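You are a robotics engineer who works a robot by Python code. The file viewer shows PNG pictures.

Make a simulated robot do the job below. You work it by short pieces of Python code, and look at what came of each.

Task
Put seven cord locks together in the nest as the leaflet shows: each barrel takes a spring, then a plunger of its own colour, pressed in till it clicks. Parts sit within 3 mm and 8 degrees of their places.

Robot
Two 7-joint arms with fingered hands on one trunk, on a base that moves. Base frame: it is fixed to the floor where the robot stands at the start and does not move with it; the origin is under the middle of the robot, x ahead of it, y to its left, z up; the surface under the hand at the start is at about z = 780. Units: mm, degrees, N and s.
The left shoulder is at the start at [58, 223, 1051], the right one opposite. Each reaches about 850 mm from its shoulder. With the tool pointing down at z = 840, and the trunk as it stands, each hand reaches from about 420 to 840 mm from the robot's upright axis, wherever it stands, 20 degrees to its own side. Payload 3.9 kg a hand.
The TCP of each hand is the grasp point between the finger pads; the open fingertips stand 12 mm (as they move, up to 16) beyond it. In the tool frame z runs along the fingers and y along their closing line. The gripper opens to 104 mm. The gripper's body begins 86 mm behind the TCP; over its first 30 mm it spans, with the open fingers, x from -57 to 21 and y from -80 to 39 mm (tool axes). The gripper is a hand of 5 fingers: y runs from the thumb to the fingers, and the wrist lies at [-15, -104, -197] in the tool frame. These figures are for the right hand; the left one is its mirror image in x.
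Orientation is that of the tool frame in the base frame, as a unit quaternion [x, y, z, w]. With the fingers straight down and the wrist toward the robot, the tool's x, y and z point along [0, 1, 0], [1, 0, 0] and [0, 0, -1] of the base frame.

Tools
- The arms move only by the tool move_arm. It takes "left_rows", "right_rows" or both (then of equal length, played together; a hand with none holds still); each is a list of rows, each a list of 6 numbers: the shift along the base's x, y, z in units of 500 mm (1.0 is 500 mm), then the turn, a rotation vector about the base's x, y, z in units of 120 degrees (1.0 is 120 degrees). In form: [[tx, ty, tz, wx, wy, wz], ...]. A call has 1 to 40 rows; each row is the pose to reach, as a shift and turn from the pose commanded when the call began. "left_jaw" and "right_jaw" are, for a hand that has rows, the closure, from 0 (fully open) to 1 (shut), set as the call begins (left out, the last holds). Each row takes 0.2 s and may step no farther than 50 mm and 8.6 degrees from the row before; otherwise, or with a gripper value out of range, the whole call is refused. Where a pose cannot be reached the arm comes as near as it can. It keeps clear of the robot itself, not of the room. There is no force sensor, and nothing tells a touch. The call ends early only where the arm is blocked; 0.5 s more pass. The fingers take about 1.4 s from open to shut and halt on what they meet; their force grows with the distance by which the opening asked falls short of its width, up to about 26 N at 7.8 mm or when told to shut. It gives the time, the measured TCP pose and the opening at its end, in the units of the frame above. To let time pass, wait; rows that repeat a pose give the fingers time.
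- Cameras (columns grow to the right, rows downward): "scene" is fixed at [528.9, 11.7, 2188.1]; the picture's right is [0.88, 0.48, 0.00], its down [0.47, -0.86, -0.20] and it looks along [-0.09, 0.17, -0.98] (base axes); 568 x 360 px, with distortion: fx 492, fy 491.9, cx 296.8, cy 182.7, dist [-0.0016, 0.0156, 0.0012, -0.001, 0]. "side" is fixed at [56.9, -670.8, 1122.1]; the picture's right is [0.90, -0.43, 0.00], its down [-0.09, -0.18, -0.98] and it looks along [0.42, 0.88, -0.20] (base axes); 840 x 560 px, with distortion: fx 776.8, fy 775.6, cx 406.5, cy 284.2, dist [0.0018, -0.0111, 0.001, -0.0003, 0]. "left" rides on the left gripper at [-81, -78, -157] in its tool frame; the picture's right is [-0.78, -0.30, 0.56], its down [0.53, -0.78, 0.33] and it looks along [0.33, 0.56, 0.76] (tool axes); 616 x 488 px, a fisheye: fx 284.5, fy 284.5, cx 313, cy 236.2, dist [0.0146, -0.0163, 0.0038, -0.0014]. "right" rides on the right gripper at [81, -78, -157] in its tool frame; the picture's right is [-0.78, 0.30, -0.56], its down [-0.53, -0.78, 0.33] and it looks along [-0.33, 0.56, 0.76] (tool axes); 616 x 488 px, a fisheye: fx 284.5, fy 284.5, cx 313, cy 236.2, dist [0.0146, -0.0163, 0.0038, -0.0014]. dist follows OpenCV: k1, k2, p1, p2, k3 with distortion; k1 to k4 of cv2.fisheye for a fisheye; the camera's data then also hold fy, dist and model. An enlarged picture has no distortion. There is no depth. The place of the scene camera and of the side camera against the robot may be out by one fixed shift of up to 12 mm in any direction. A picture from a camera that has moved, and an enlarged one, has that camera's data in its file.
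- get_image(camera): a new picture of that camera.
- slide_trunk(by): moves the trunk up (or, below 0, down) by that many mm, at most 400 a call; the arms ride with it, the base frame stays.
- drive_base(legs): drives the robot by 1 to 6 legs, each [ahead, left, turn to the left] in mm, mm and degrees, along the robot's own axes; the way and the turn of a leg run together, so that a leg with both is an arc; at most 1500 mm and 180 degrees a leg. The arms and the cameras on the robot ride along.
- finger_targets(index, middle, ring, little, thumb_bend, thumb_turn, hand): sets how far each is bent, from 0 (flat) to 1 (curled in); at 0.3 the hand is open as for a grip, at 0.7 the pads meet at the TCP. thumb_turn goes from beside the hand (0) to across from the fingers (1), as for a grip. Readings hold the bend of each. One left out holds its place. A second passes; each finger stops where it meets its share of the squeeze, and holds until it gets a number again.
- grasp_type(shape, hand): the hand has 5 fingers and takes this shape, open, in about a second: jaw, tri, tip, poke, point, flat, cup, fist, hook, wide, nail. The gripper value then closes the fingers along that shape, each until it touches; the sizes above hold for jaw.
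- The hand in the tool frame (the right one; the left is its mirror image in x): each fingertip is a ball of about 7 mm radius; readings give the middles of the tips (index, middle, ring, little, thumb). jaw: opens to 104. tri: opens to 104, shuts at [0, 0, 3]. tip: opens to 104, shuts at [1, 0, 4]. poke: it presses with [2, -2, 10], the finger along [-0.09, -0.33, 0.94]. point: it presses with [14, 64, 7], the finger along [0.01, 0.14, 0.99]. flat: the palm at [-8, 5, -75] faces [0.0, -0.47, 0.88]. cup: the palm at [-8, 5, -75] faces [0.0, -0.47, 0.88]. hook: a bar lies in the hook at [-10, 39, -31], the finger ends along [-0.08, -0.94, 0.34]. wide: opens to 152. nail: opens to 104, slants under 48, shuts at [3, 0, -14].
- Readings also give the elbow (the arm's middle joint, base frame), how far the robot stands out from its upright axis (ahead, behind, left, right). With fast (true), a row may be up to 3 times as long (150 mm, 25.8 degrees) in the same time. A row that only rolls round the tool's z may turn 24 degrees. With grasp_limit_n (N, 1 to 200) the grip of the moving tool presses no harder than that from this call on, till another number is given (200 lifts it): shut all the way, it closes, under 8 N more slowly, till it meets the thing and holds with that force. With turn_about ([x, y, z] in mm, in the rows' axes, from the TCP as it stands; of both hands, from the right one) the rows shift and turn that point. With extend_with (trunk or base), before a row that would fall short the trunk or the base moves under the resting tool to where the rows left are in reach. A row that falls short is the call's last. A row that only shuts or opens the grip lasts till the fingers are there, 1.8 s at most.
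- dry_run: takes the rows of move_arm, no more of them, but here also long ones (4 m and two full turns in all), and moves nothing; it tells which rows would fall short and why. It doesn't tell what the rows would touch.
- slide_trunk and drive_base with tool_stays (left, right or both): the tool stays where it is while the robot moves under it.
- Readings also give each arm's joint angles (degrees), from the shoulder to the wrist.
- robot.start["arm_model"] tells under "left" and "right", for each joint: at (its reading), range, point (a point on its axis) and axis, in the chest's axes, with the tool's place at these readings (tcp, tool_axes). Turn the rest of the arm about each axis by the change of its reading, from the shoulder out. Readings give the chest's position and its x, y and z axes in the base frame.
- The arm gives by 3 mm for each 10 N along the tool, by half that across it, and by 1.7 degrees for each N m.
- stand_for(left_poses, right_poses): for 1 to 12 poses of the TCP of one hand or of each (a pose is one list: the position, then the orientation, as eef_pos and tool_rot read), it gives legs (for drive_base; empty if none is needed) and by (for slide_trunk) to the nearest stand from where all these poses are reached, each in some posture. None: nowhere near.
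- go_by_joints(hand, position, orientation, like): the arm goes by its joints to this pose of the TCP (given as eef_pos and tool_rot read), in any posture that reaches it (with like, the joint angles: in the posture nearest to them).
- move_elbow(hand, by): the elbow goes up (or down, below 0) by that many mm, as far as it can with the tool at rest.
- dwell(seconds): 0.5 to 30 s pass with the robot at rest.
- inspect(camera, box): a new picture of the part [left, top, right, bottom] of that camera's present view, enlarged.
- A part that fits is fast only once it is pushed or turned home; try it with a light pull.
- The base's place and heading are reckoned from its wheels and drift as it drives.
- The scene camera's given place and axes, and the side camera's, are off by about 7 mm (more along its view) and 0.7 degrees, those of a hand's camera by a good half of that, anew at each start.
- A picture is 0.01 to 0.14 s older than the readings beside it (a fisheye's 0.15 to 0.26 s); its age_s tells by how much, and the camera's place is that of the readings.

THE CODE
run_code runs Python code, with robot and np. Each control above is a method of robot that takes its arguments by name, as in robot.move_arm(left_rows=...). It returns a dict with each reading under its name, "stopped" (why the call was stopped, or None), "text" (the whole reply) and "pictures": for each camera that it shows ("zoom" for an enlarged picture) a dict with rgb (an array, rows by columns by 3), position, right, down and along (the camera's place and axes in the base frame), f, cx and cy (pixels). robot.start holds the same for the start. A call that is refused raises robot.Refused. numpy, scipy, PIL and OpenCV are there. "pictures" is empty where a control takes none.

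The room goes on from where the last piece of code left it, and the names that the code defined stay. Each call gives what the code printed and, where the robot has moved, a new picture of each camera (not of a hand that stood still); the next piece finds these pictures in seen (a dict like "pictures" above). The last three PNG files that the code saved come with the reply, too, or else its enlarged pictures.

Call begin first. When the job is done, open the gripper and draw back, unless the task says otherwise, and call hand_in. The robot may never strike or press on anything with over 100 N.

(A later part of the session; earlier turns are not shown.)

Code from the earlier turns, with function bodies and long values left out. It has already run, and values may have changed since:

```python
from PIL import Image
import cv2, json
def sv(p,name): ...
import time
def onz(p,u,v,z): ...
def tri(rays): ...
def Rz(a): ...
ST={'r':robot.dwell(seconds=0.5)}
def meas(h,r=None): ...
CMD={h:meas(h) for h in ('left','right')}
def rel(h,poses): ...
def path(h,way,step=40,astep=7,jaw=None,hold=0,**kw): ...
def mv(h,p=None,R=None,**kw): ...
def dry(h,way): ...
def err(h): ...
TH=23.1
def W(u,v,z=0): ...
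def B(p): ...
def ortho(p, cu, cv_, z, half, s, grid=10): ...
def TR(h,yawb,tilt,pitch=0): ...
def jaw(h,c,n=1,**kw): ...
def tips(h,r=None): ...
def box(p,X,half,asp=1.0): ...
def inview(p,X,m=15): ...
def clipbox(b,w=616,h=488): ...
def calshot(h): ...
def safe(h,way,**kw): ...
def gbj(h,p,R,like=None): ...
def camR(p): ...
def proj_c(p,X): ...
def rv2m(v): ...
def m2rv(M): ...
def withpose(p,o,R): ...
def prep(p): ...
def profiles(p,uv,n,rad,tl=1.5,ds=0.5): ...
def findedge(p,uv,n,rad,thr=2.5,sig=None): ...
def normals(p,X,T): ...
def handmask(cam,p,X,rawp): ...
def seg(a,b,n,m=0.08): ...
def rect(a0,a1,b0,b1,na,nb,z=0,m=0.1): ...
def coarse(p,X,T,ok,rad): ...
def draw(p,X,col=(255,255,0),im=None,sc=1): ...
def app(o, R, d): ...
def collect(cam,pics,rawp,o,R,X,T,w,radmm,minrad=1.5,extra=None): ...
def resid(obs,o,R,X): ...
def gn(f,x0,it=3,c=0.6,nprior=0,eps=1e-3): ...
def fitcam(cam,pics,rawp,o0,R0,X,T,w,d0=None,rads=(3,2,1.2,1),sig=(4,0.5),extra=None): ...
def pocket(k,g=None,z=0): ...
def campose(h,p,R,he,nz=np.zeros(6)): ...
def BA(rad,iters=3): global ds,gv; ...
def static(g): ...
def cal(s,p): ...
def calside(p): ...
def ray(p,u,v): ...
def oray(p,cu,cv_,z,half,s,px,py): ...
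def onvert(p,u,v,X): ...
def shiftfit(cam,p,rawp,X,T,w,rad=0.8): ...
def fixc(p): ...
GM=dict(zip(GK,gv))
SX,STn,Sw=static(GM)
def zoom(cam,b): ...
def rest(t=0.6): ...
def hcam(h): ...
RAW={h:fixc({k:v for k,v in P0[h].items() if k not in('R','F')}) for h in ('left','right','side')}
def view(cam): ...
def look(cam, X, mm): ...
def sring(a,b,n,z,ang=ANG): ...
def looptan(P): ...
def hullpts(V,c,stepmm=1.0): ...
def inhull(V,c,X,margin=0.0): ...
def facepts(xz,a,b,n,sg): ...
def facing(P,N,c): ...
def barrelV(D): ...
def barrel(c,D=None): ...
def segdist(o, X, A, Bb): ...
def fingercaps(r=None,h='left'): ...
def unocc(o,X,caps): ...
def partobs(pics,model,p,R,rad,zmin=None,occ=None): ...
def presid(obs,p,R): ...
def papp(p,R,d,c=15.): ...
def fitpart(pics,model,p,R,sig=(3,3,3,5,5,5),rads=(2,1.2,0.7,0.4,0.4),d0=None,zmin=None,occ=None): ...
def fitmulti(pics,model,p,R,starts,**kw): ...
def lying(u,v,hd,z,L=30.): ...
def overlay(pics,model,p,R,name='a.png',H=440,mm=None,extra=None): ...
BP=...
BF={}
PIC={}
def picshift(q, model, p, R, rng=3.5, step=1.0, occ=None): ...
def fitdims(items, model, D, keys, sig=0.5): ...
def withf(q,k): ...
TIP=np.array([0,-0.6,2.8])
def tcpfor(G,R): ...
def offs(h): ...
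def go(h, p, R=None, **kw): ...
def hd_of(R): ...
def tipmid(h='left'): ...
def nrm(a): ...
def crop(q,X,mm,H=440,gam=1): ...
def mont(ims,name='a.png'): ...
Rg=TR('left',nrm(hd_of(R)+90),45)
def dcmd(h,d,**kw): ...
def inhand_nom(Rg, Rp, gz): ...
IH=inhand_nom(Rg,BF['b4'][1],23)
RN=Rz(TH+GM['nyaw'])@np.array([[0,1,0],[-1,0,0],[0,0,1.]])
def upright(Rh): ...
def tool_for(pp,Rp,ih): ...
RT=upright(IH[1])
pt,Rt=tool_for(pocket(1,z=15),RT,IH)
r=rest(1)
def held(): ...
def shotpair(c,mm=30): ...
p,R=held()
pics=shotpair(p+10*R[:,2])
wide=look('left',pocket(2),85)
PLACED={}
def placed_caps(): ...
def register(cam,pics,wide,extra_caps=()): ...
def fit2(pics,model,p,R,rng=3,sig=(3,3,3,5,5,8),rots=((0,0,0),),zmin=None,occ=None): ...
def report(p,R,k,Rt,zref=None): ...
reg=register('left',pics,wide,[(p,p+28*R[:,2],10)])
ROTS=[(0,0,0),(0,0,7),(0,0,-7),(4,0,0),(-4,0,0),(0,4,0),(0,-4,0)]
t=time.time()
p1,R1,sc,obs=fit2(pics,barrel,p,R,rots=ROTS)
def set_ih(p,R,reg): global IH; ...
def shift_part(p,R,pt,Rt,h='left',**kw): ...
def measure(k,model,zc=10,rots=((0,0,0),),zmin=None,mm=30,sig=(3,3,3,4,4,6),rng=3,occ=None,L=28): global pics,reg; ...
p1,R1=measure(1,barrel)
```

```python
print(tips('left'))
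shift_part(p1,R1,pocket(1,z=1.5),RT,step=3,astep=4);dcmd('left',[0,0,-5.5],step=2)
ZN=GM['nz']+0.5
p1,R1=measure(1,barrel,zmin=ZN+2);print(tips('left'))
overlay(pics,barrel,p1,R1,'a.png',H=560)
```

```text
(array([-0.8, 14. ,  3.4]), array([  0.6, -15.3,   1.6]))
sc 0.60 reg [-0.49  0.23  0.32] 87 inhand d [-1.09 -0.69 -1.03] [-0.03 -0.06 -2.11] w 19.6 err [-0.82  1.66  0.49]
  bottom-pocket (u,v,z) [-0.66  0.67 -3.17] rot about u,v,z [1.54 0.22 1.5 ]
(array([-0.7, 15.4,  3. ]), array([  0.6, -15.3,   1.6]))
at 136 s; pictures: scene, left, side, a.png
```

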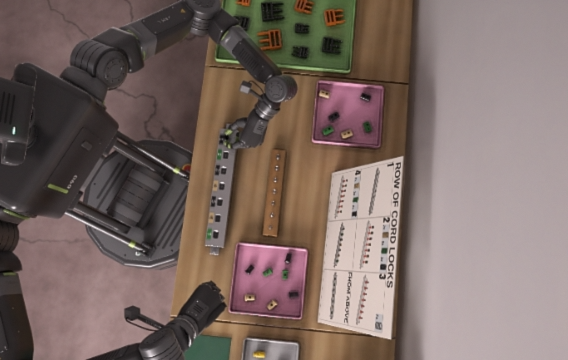

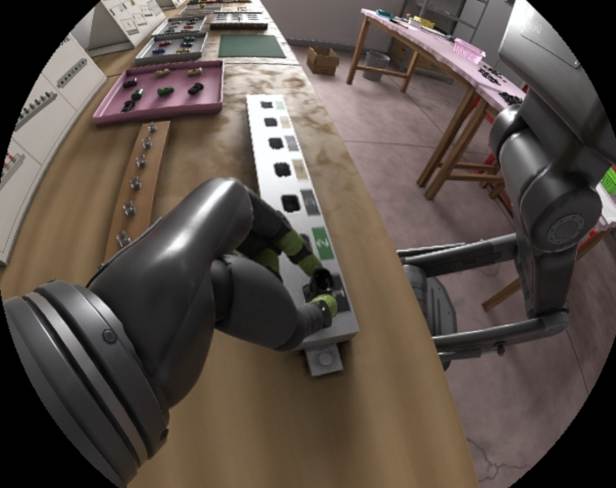

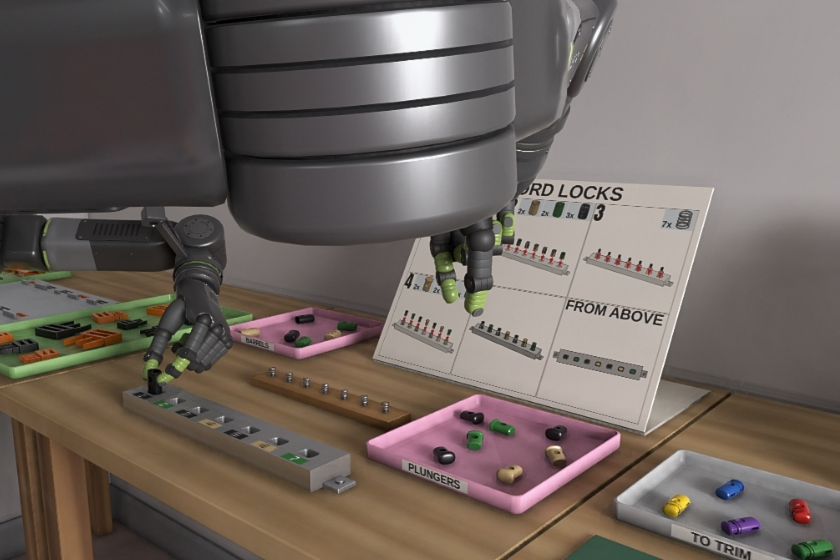

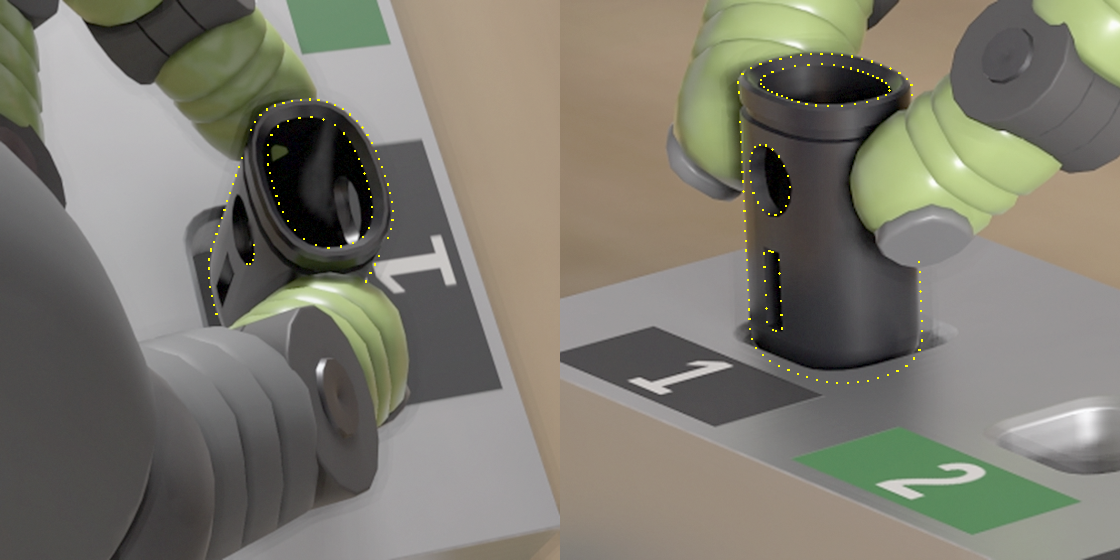

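```python
dcmd('left',W(0.5,-0.3,-1),step=2);dcmd('left',[0,0,-7],step=2)
p1,R1=measure(1,barrel,zc=18,zmin=ZN+2);print(tips('left'))
overlay(pics,barrel,p1,R1,'a.png',H=560)
```

```text
sc 0.54 reg [-1.05  0.21 -0.34] 97 inhand d [-0.34  0.63  0.26] [-1.69  0.06  1.32] w 16.9 err [-0.61  1.83  1.24]
  bottom-pocket (u,v,z) [ -0.34  -0.11 -10.38] rot about u,v,z [-0.58  0.05  1.8 ]
(array([-0.8, 13.7,  3. ]), array([  0. , -14.3,   3.5]))
at 139 s; pictures: scene, left, side, a.png
```

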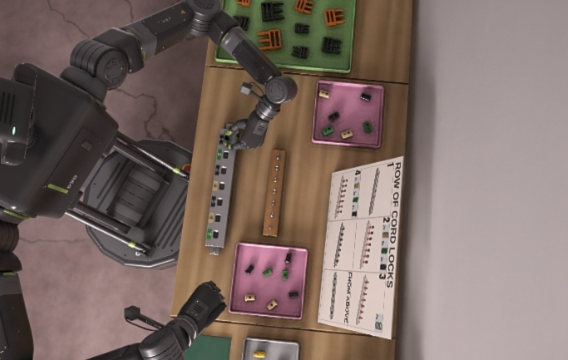

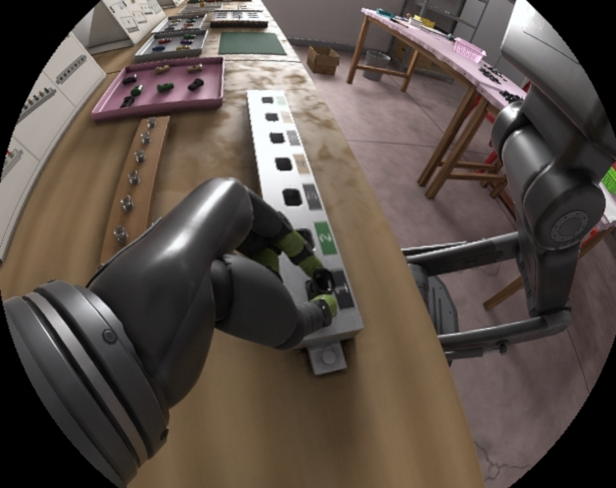

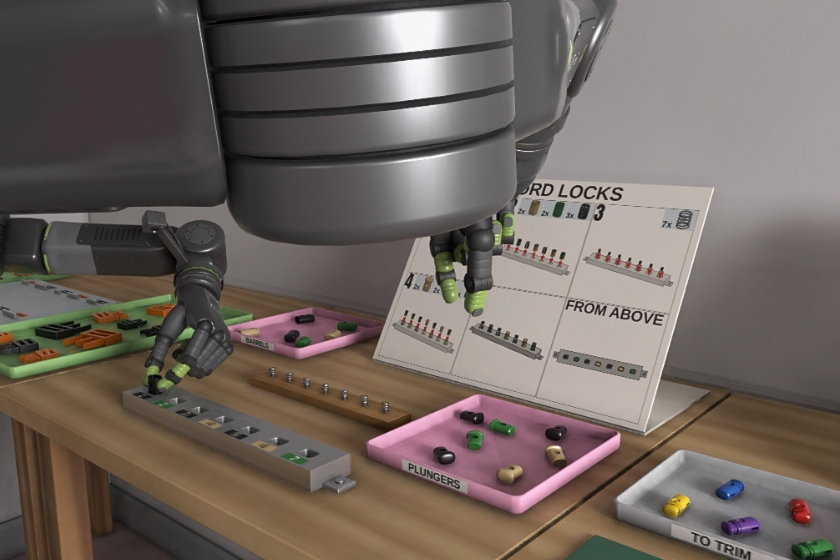

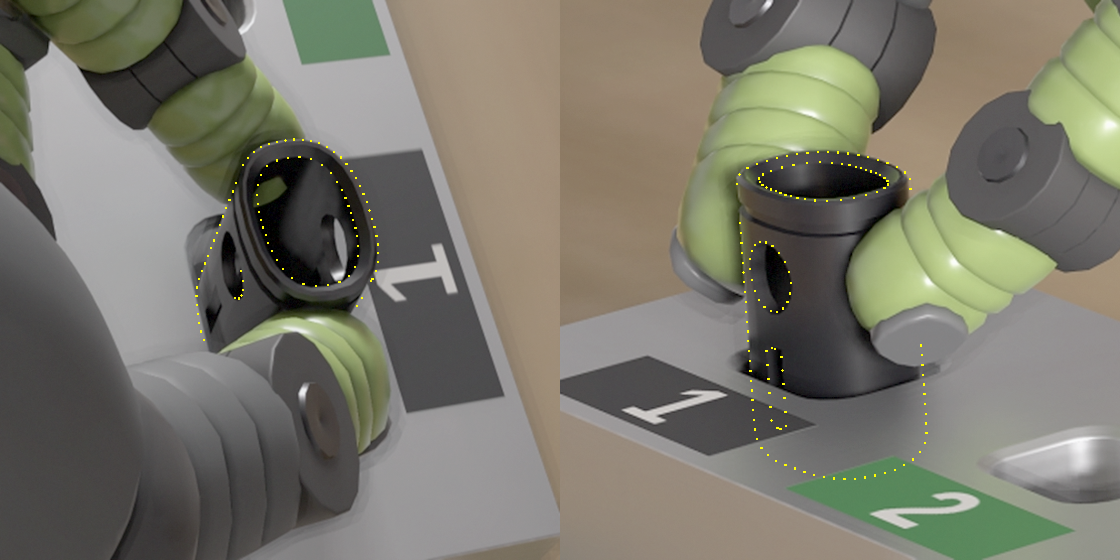

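```python
dcmd('left',[0,0,-2],step=1)
p1,R1=measure(1,barrel,zc=18,zmin=ZN+2)
jaw('left',0.68);rest(0.5);dcmd('left',[0,0,10],step=5);dcmd('left',W(25,0,25),step=15)
def seated(k,model=barrel,z=-10.5,zc=20,zmin=None,rng=2,mm=26,**kw):
    global pics,reg
    rest(0.6);p=pocket(k,z=z);pics=shotpair(p+[0,0,zc],mm);wide=look('left',pocket(min(k+0.6,7)),85)
    reg=register('left',pics,wide,[(p,p+[0,0,28],10)])
    p1,R1,sc,obs=fit2(pics,model,p,RN,rng=rng,zmin=ZN+2 if zmin is None else zmin,sig=(1,1,3,2,2,3),**kw)
    for q in pics: q['gam']=0.6
    print('seated %d sc %.2f'%(k,sc),end='');report(p1,R1,k,RN);return p1,R1
p1,R1=seated(1);overlay(pics,barrel,p1,R1,'a.png',H=560)
```

```text
sc 0.56 reg [-0.87 -0.84 -0.31] 100 inhand d [-1.02  0.21 -0.45] [-1.17 -0.5  -0.26] w 17.1 err [-0.22  1.78  2.17]
  bottom-pocket (u,v,z) [ -0.32  -0.47 -10.4 ] rot about u,v,z [-1.32  0.5   2.88]
seated 1 sc 0.55  bottom-pocket (u,v,z) [  0.04  -0.05 -10.38] rot about u,v,z [-0.79 -0.02 -0.3 ]
at 144 s; pictures: scene, left, side, a.png
```

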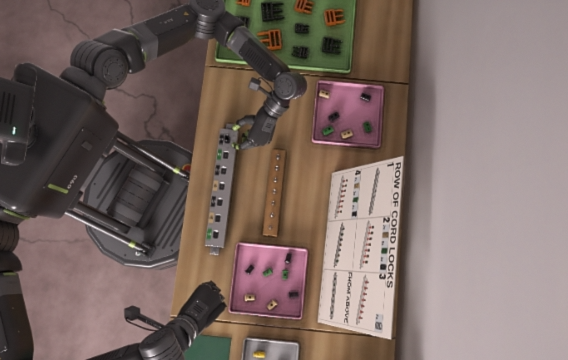

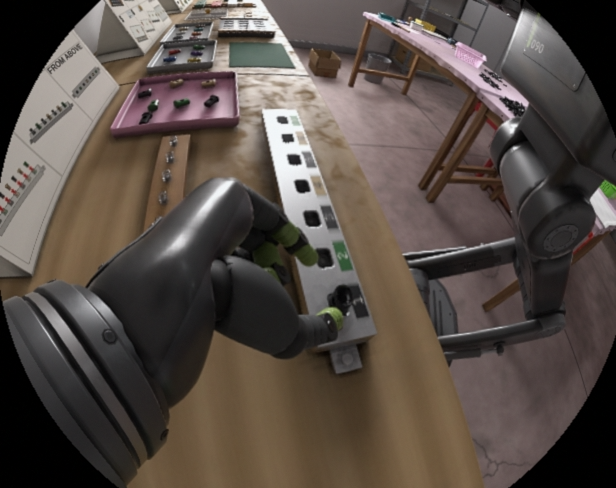

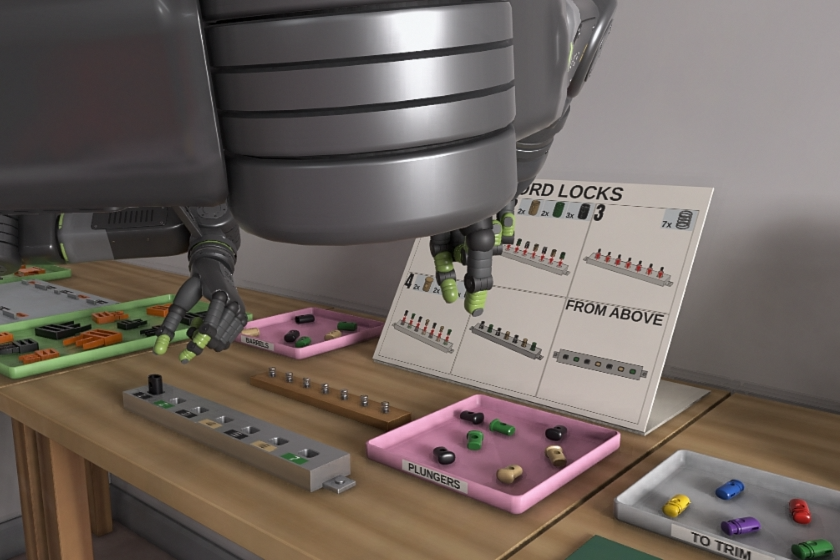

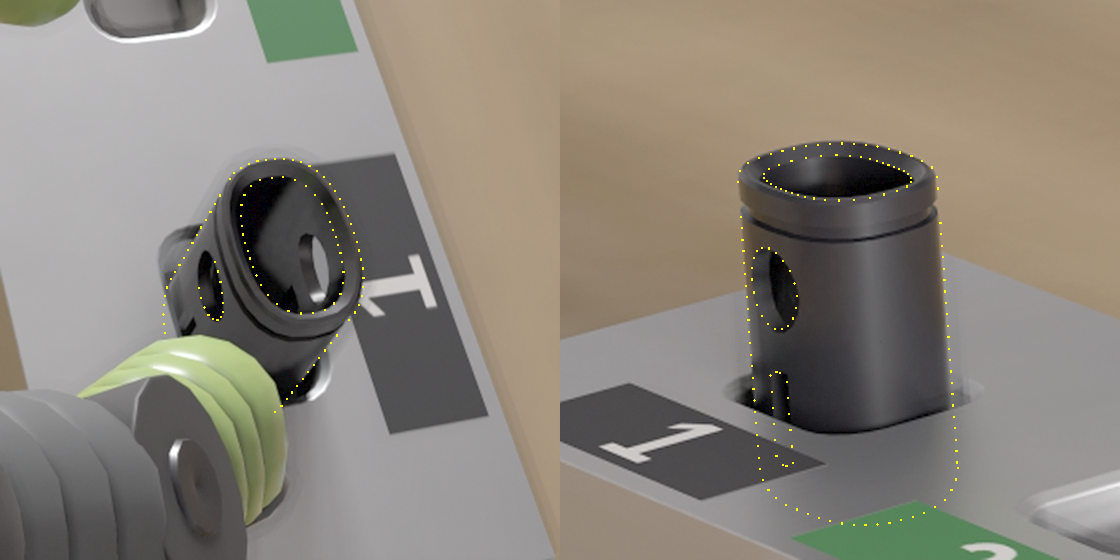

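```python
PLACED[1]=GM['nz']+19.7
OFF=[]
def locate(model,u,v,hd,z,L=30.,mm=26,hds=(0,),rng=5):
    p,R=lying(u,v,hd,z,L);q=look('left',W(u,v,z),mm);q['caps']=fingercaps();best=None
    for dh in hds:
        p1,R1=papp(p,R,[0,0,0,0,0,dh],c=L/2);sh=picshift(q,model,p1,R1,rng);c=p1+R1[:,2]*L/2;t=c+sh-q['position'];sh=q['position']+t*(c[2]-q['position'][2])/t[2]-c
        o=fitpart([q],model,p1+sh,R1,sig=(3,3,0.1,1.5,1.5,8),rads=(1.5,1,.6,.4,.4))
        if best is None or o[2]>best[2]: best=o
    p,R,sc,_=best;print('located',B(p+R[:,2]*L/2),'hd %.1f sc %.2f'%(hd_of(R),sc));return p,R,q
def avgoff(n=3): return np.mean(OFF[-n:],0)
def mvo(p,R=None,n=3,**kw):
    # move with the averaged steady offset removed, and log the new offset
    mv('left',np.asarray(p)+(avgoff(n) if OFF else 0),R,**kw);rest(0.5);OFF.append(offs('left'))
def descend(G,Rg,hs=(45,22,9,0)):
    OFF.clear()
    for i,hh in enumerate(hs): mvo(tcpfor(G+[0,0,hh],Rg),Rg,step=[30,15,8,4][max(0,i+4-len(hs))])
    print('at grip',B(meas('left')[0]-tcpfor(G,Rg)),'offs',np.array([B(o) for o in OFF]).round(1).tolist(),ST['r']['left_joint angles'],'elbow z',ST['r']['left_elbow'][2])
safe('left',[(W(330,200,900),None),(W(560,300,900),TR('left',-80,10)),(W(700,320,860),TR('left',-100,25))],step=45,astep=8);rest()
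for k in ('b1','b2'):
    p,R,q=locate(barrel,*BP[k],790.1);BF[k]=(p,R);PIC[k]=[q];overlay([q],barrel,p,R,k+'.png',H=300)
mont([np.array(Image.open(k+'.png')) for k in ('b1','b2')])
for k in ('b1','b2'):
    p,R=BF[k];G=p+23*R[:,2];Rg=TR('left',nrm(hd_of(R)+90),45);print(k,dry('left',[(tcpfor(G+[0,0,50],Rg),Rg),(tcpfor(G,Rg),Rg)])[:300])
```

```text
skip: left hand would fall short: row 3 (row 3: the arm is stretched; short by 37.0 mm and 6.0 degrees; the last pose is in reach with the trunk moved by -150.0 mm; with extend_with the robot looks for a place from which the rows are in reach)
left fingertips at the last pose, as now bent (base frame): [[
Traceback (most recent call last):
  File "code43", line 21, in <module>
    p,R,q=locate(barrel,*BP[k],790.1);BF[k]=(p,R);PIC[k]=[q];overlay([q],barrel,p,R,k+'.png',H=300)
          ~~~~~~^^^^^^^^^^^^^^^^^^^^^
  File "code43", line 5, in locate
    p,R=lying(u,v,hd,z,L);q=look('left',W(u,v,z),mm);q['caps']=fingercaps();best=None
                            ~~~~^^^^^^^^^^^^^^^^^^^^
  File "code29", line 26, in look
    p=withpose(zoom(cam,b),g['position'],g['R']);p['cam']=cam;p['tcp']=meas('left');return p
               ~~~~^^^^^^^
  File "code29", line 11, in zoom
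    def zoom(cam,b): return fixc(robot.inspect(camera=cam,box=[int(round(x)) for x in b])['pictures']['zoom'])
                                 ~~~~~~~~~~~~~^^^^^^^^^^^^^^^^^^^^^^^^^^^^^^^^^^^^^^^^^^^
Refused: the op, or a key or number that it needs
at 145 s; pictures: scene, side
```

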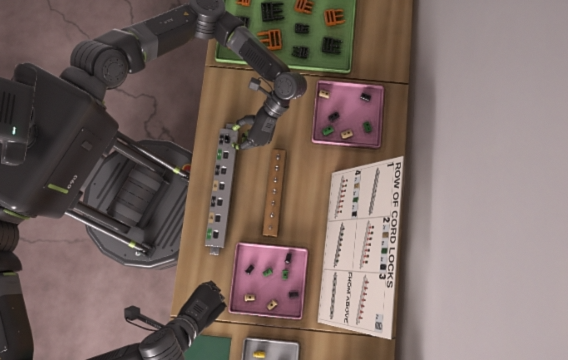

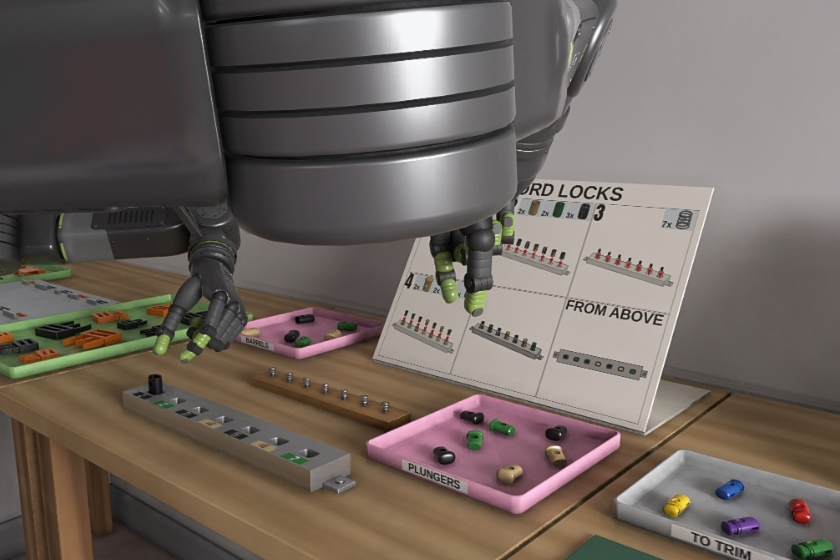

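```python
def safe(h,way,**kw):
    t=dry(h,way)
    if 'every row' not in t: raise RuntimeError('not in reach: '+t[:330])
    r=path(h,way,**kw);return r
safe('left',[(W(330,200,900),None),(W(520,280,900),TR('left',-70,0)),(W(660,350,870),TR('left',-40,15))],step=45,astep=8);r=rest();print(r['left_joint angles'])
for k in ('b1','b2'):
    p,R,q=locate(barrel,*BP[k],790.1);BF[k]=(p,R);PIC[k]=[q];overlay([q],barrel,p,R,k+'.png',H=300)
mont([np.array(Image.open(k+'.png')) for k in ('b1','b2')]);import os;os.remove('b1.png');os.remove('b2.png')
for k in ('b1','b2'):
    p,R=BF[k];G=p+23*R[:,2]
    for yaw,tl in ((hd_of(R)+90,45),(hd_of(R)+90,50),(hd_of(R)-90,0)):
        Rg=TR('left',nrm(yaw),tl);print(k,nrm(yaw),tl,dry('left',[(tcpfor(G+[0,0,50],Rg),Rg),(tcpfor(G,Rg),Rg)]).split('\n')[0][:250])
```

```text
[54.7, 57.9, -28.0, 61.8, 65.6, -62.5, -33.7]
located [668.9  353.38 790.09] hd 164.1 sc 0.67
located [679.94 258.72 790.09] hd 112.0 sc 0.65
b1 -105.85030821334959 45 every row is in reach
b1 -105.85030821334959 50 every row is in reach
b1 74.14969178665041 0 every row is in reach
b2 -158.01680064743402 45 left hand would fall short: row 1, 2 (row 1: the arm is stretched; short by 44.0 mm and 60.0 degrees; no clear posture reaches the last pose from here; it does with the base 71.0 mm ahead and 71.0 to the left and the trunk moved by -150.0; with exten
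b2 -158.01680064743402 50 left hand would fall short: row 1, 2 (row 1: the arm is stretched; short by 42.0 mm and 57.0 degrees; no clear posture reaches the last pose from here; it does with the base 71.0 mm ahead and 71.0 to the left and the trunk moved by -150.0; with exten
b2 21.983199352565975 0 every row is in reach
at 149 s; pictures: scene, left, side, a.png
```

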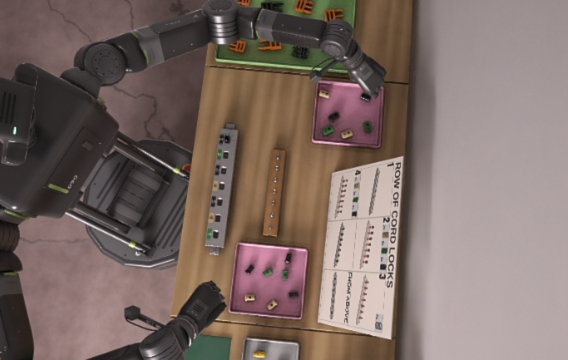

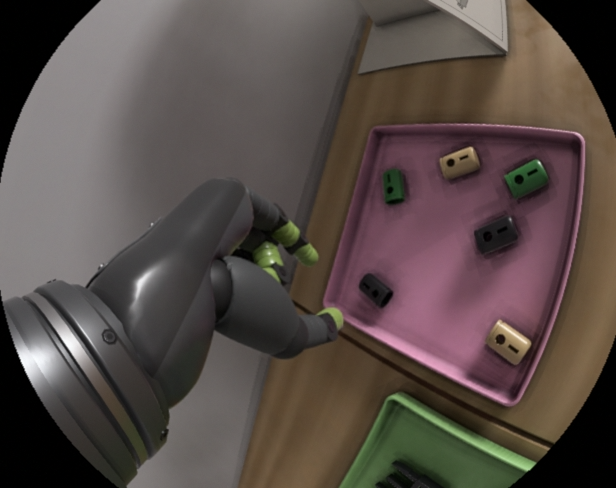

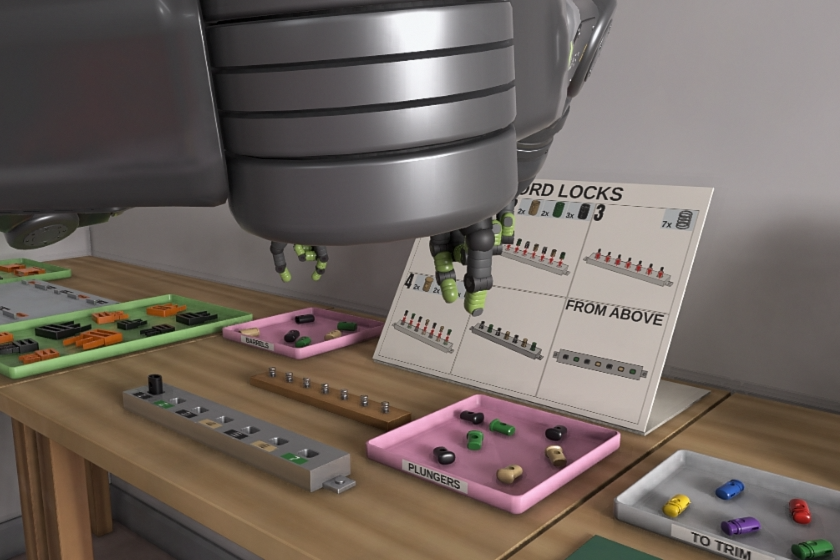

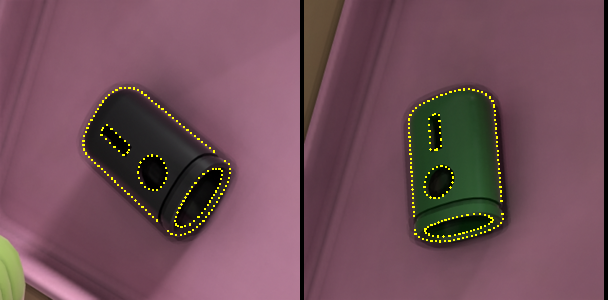

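```python
g=withpose(fixc(robot.get_image(camera='left')['pictures']['left']),*hcam('left'))
qq=look('left',W(670,385,790),35);ortho(qq,670,378,796,30,10,5).save('b.png')
ww=calside(zoom('side',[215,305,275,345]));sv(ww,'c.png')
p,R=BF['b1'];G=p+23*R[:,2];G[2]=791.0;Rg=TR('left',nrm(hd_of(R)+90),45)
jaw('left',0.735,grasp_limit_n=200)
safe('left',[(tcpfor(G+[0,0,60],Rg),Rg)]);descend(G,Rg,hs=(45,22,10));print(ST['r']['left_width'],tips('left'))
q=look('left',G,45);q['caps']=fingercaps();q2=look('side',G+[0,0,5],40);mont([crop(q,G,45,500),crop(q2,G,40,500)])
```

```text
at grip [0.52 0.18 9.32] offs [[1.0, -1.3, -1.4], [0.3, -1.6, -0.2], [0.1, -1.6, -0.2]] [55.3, 49.7, -14.6, 26.8, 98.0, -76.4, -146.0] elbow z 996.4
26.1 (array([ 0.1, 21. ,  3.8]), array([ -0.3, -21.9,   2.8]))
at 158 s; pictures: scene, left, side, b.png, c.png, a.png
```

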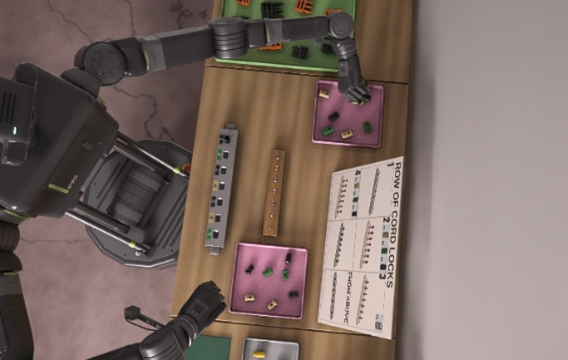

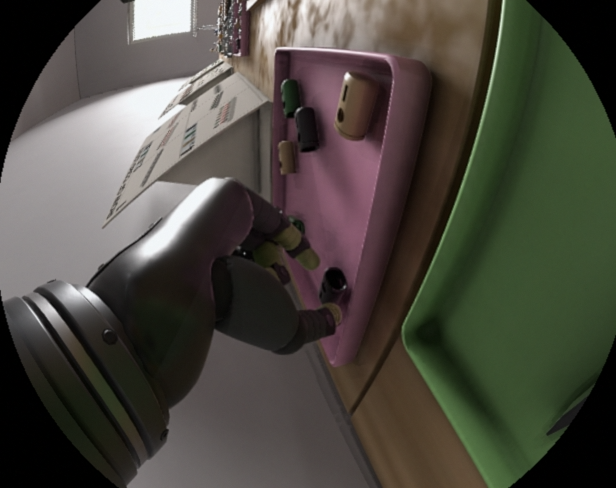

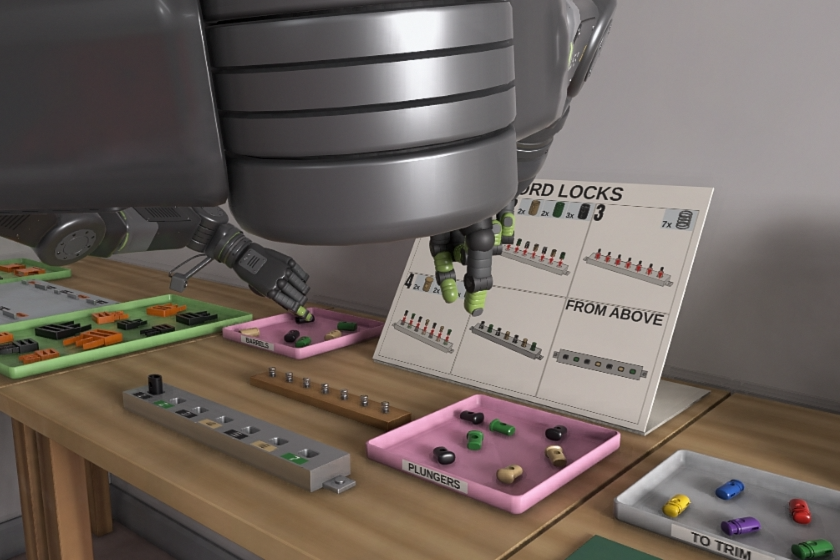

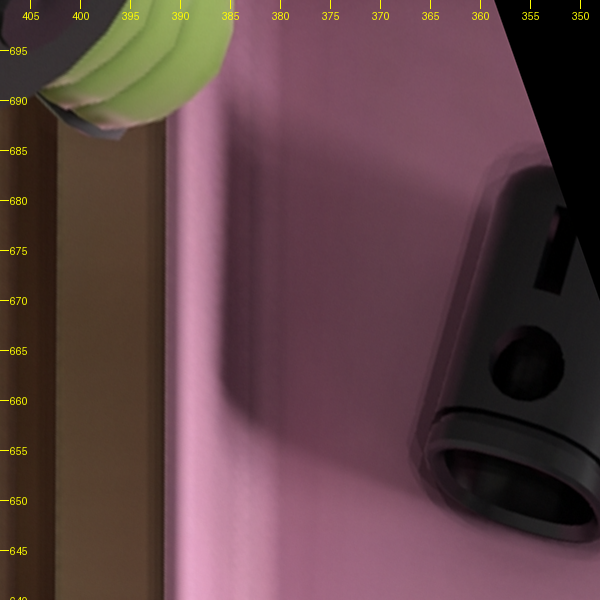

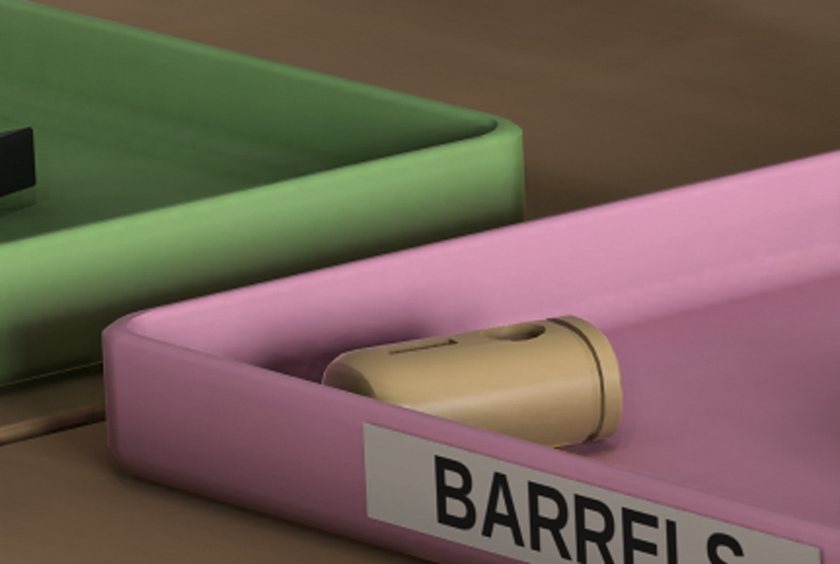

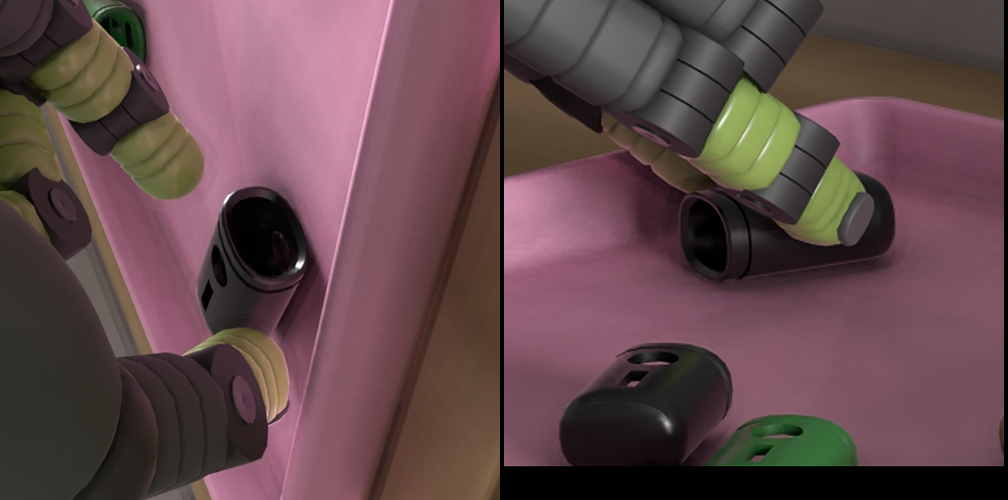

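```python
dcmd('left',[0,0,70],step=25)
def steady(n=5):
    # movement of the held part in the hand picture, in mm
    c=tipmid();q0=look('left',c,22);out=[]
    t=cv2.cvtColor(crop(q0,c,9,180),cv2.COLOR_RGB2GRAY)
    for i in range(n):
        rest(0.5);q=dict(q0);q['rgb']=zoom('left',clipbox(box(view('left'),tipmid(),max(284.5*22/np.linalg.norm(c-q0['position']),14))))['rgb']
        im=cv2.cvtColor(crop(q,c,13,260),cv2.COLOR_RGB2GRAY);m=cv2.minMaxLoc(cv2.matchTemplate(im,t,cv2.TM_CCOEFF_NORMED))
        out.append((np.array(m[3])-40)/10.)
    return np.array(out)
p,R=BF['b1'];G=p+17*R[:,2];G[2]=791.0;Rg=TR('left',nrm(hd_of(R)-90),0)
way=[(W(600,320,880),TR('left',-60,20)),(W(630,330,880),TR('left',0,0)),(tcpfor(G+[0,0,60],Rg),Rg)]
safe('left',way,step=45,astep=8);r=rest();print(r['left_joint angles'],B(r['left_elbow']))
descend(G,Rg,hs=(45,22,10))
q=look('left',G,45);q2=look('side',G+[0,0,5],40);mont([crop(q,G,45,500),crop(q2,G,40,500)])
```

```text
[72.7, 34.5, -33.2, 35.8, 6.7, -93.5, 82.1] [ 325.65  305.97 1029.5 ]
at grip [-1.26  0.51 11.2 ] offs [[0.7, -1.8, 0.9], [-1.0, -0.6, -0.4], [1.1, -1.7, -1.0]] [70.1, 32.2, -32.8, 30.2, 5.9, -87.0, 84.5] elbow z 1014.5
at 169 s; pictures: scene, left, side, a.png
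```

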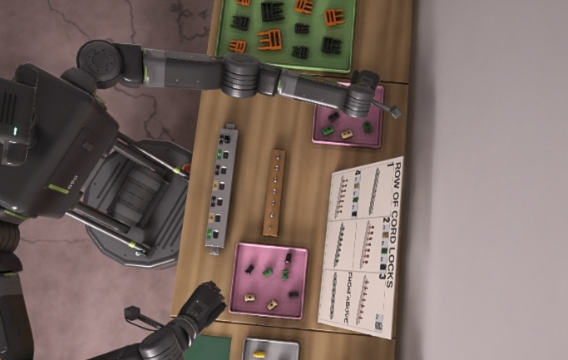

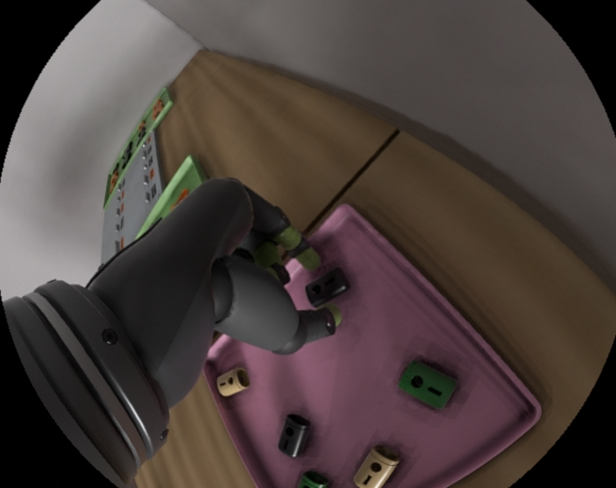

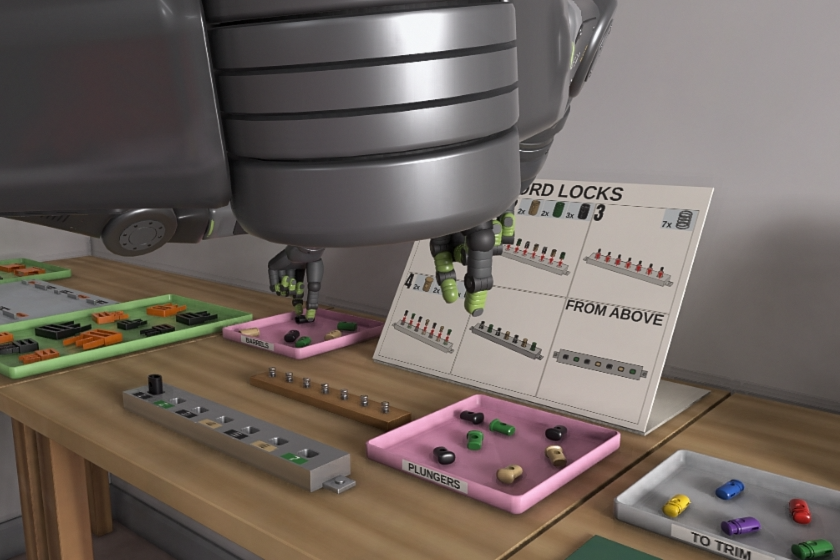

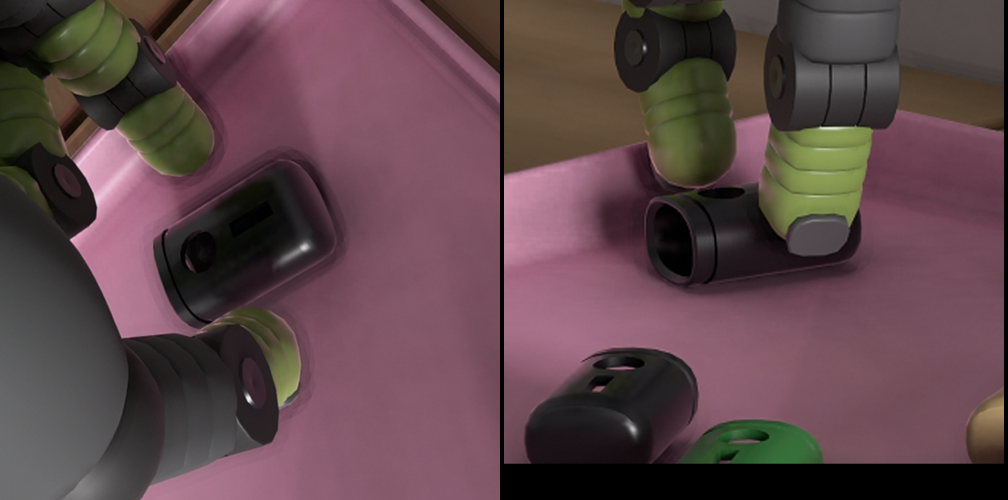

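```python
print('wall',B(onz(view('left'),400,130,780)),B(onz(view('left'),560,250,780)))
mvo(tcpfor(G,Rg),Rg,step=4);print(B(meas('left')[0]-tcpfor(G,Rg)))
r=jaw('left',0.85);r=rest();print(r['left_width'],tips('left'))
dcmd('left',[0,0,12],step=6);dcmd('left',[0,0,30],step=20);r=rest();print(r['left_width'],tips('left'))
print(steady(6).tolist(),ST['r']['left_width'])
q=look('left',tipmid(),32);q3=look('side',tipmid(),35)
mont([crop(q,tipmid(),30,gam=0.7),crop(q3,tipmid(),30)])
```

```text
wall [795.01 412.45 780.  ] [789.85 258.35 780.  ]
[-0.18  0.49  2.7 ]
17.3 (array([-0.3, 13.2,  3.6]), array([ -0.2, -15.8,   2.2]))
15.8 (array([ 0.4, 14.1,  4.4]), array([ -1.2, -15.8,   2.9]))
[[0.0, -1.5], [0.9, -0.7], [0.4, -1.6], [0.2, -0.5], [0.3, -0.6], [0.3, -0.6]] 13.3
at 178 s; pictures: scene, left, side, a.png
```

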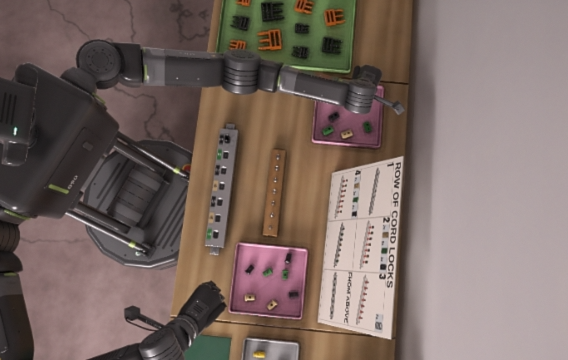

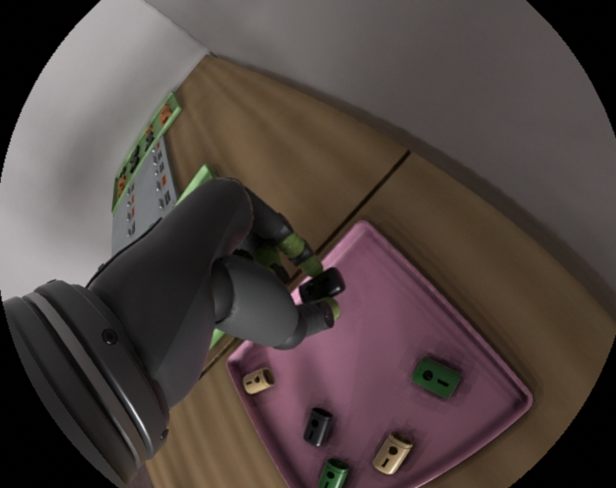

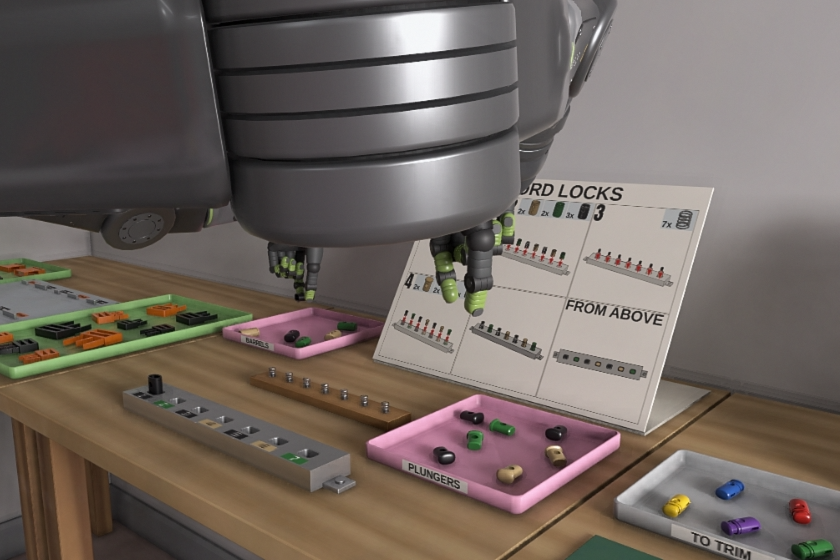

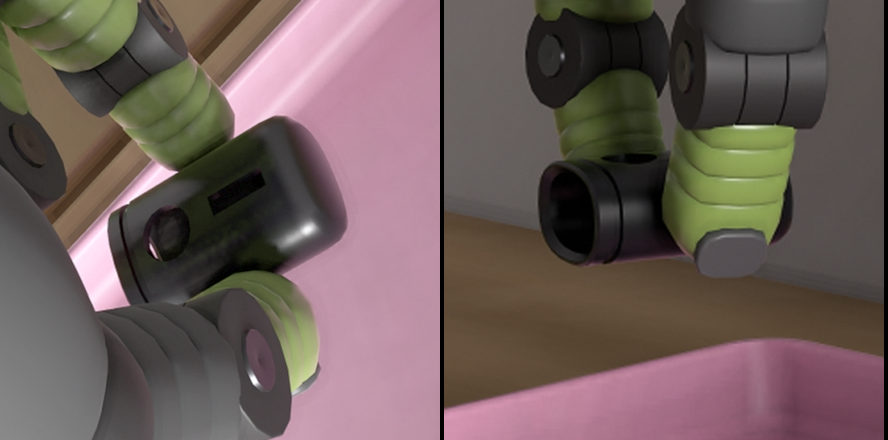

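```python
def steady(n=5,dt=0.5):
    bx=[300,265,350,315];out=[];g=lambda:cv2.cvtColor(zoom('left',bx)['rgb'],cv2.COLOR_RGB2GRAY);im0=g();t=im0[150:420,150:450];ims=[im0]
    for i in range(n):
        r=rest(dt);im=g();m=cv2.minMaxLoc(cv2.matchTemplate(im,t,cv2.TM_CCOEFF_NORMED));ims.append(im)
        print((np.array(m[3])-150)/(616/50*284.5/190),round(m[1],3),r['left_width'],*tips('left'))
    return ims
ims=steady(6)
IH=inhand_nom(Rg,BF['b1'][1],17);p,R=held();q=look('left',p+15*R[:,2],25);q['caps']=fingercaps()
p1,R1,sc,_=fit2([q],barrel,p,R,rots=ROTS,sig=(1.5,1.5,1.5,5,5,5));pm,Rm=meas('left');print(sc,'grip pt in tool',Rm.T@(p1+17*R1[:,2]-pm),m2rv(Rm.T@R1@IH[1].T))
overlay([q],barrel,p1,R1,'a.png')
```

```text
[0. 0.] 1.0 13.3 [-0.1 14.9  4.9] [ -0.4 -16.4   3.2]
[0. 0.] 1.0 13.3 [-0.1 14.9  4.9] [ -0.4 -16.4   3.2]
[0. 0.] 1.0 13.3 [-0.1 14.9  4.9] [ -0.4 -16.4   3.2]
[0. 0.] 1.0 13.3 [-0.1 14.9  4.9] [ -0.4 -16.4   3.2]
[0. 0.] 1.0 13.3 [-0.1 14.9  4.9] [ -0.4 -16.4   3.2]
[0. 0.] 1.0 13.3 [-0.1 14.9  4.9] [ -0.4 -16.4   3.2]
0.7707660606403568 grip pt in tool [ 1.81 -0.56  6.48] [ 0.74  2.23 -0.27]
at 181 s; pictures: scene, side, a.png
```

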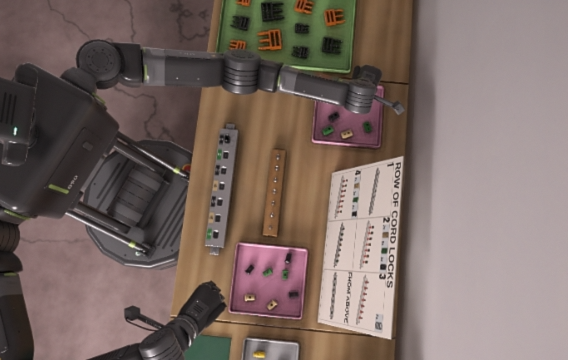

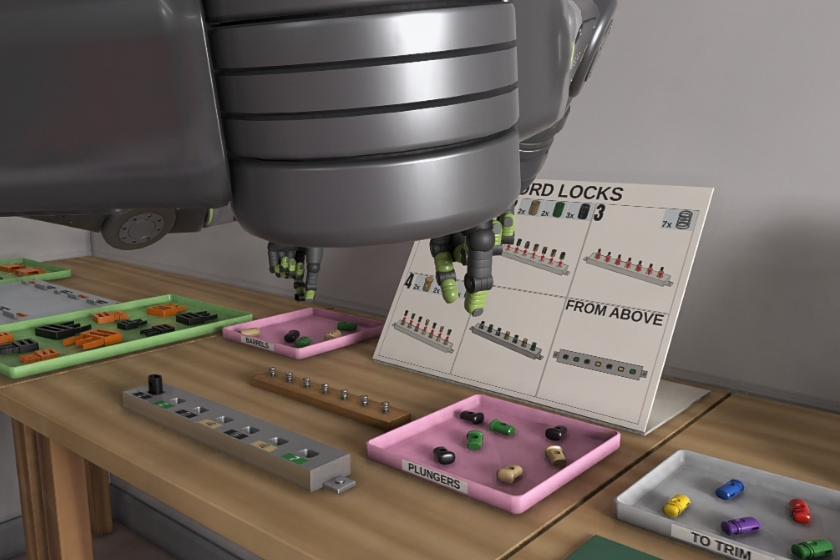

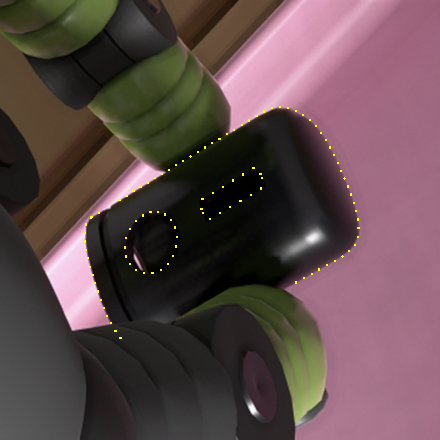

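```python
STG=(470,255)
def lay(yaw,zaxis,gz,where=STG):
    # put the held part down so that its axis at gz ends at zaxis
    Rg=TR('left',yaw,0);gp=IH[0]+IH[1][:,2]*gz;P=W(*where,zaxis)-Rg@gp
    safe('left',[(np.r_[CMD['left'][0][:2],max(CMD['left'][0][2],850)],None),(P+[0,0,60],Rg)],step=40,astep=7);OFF.clear()
    for hh,st in ((25,20),(7,8),(0,3.5)): mvo(P+[0,0,hh],Rg,step=st)
    print('laid',B(meas('left')[0]-P),'offs',np.array([B(o) for o in OFF]).round(1).tolist(),ST['r']['left_joint angles'],'elbow z',ST['r']['left_elbow'][2])
    hd=hd_of(Rg@IH[1]);jaw('left',0.70);dcmd('left',[0,0,14],step=7);dcmd('left',[0,0,50],step=25)
    return hd
IH=(Rm.T@(p1-pm),Rm.T@R1)
hd=lay(62,787.6,17)
safe('left',[(W(500,265,860),TR('left',-20,0)),(W(500,235,850),TR('left',-100,10))],step=45,astep=8);r=rest();print(r['left_joint angles'],B(r['left_elbow']))
c=W(*STG)-2*W(np.cos(np.radians(hd)),np.sin(np.radians(hd)));p,R,q=locate(barrel,*B(c)[:2],hd,787.0);overlay([q],barrel,p,R,'a.png',H=300)
```

```text
laid [-0.47 -0.29  0.92] offs [[1.4, -1.2, -0.2], [1.1, -0.9, -1.6], [1.7, -0.7, -1.9]] [59.0, 58.4, -65.8, 103.6, 40.1, -108.9, 122.5] elbow z 1014.5
[64.7, 71.9, -62.6, 83.0, 114.7, -67.1, -79.0] [ 232.85  487.54 1067.1 ]
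located [471.98 253.44 787.  ] hd 152.8 sc 0.45
at 196 s; pictures: scene, left, side, a.png
```

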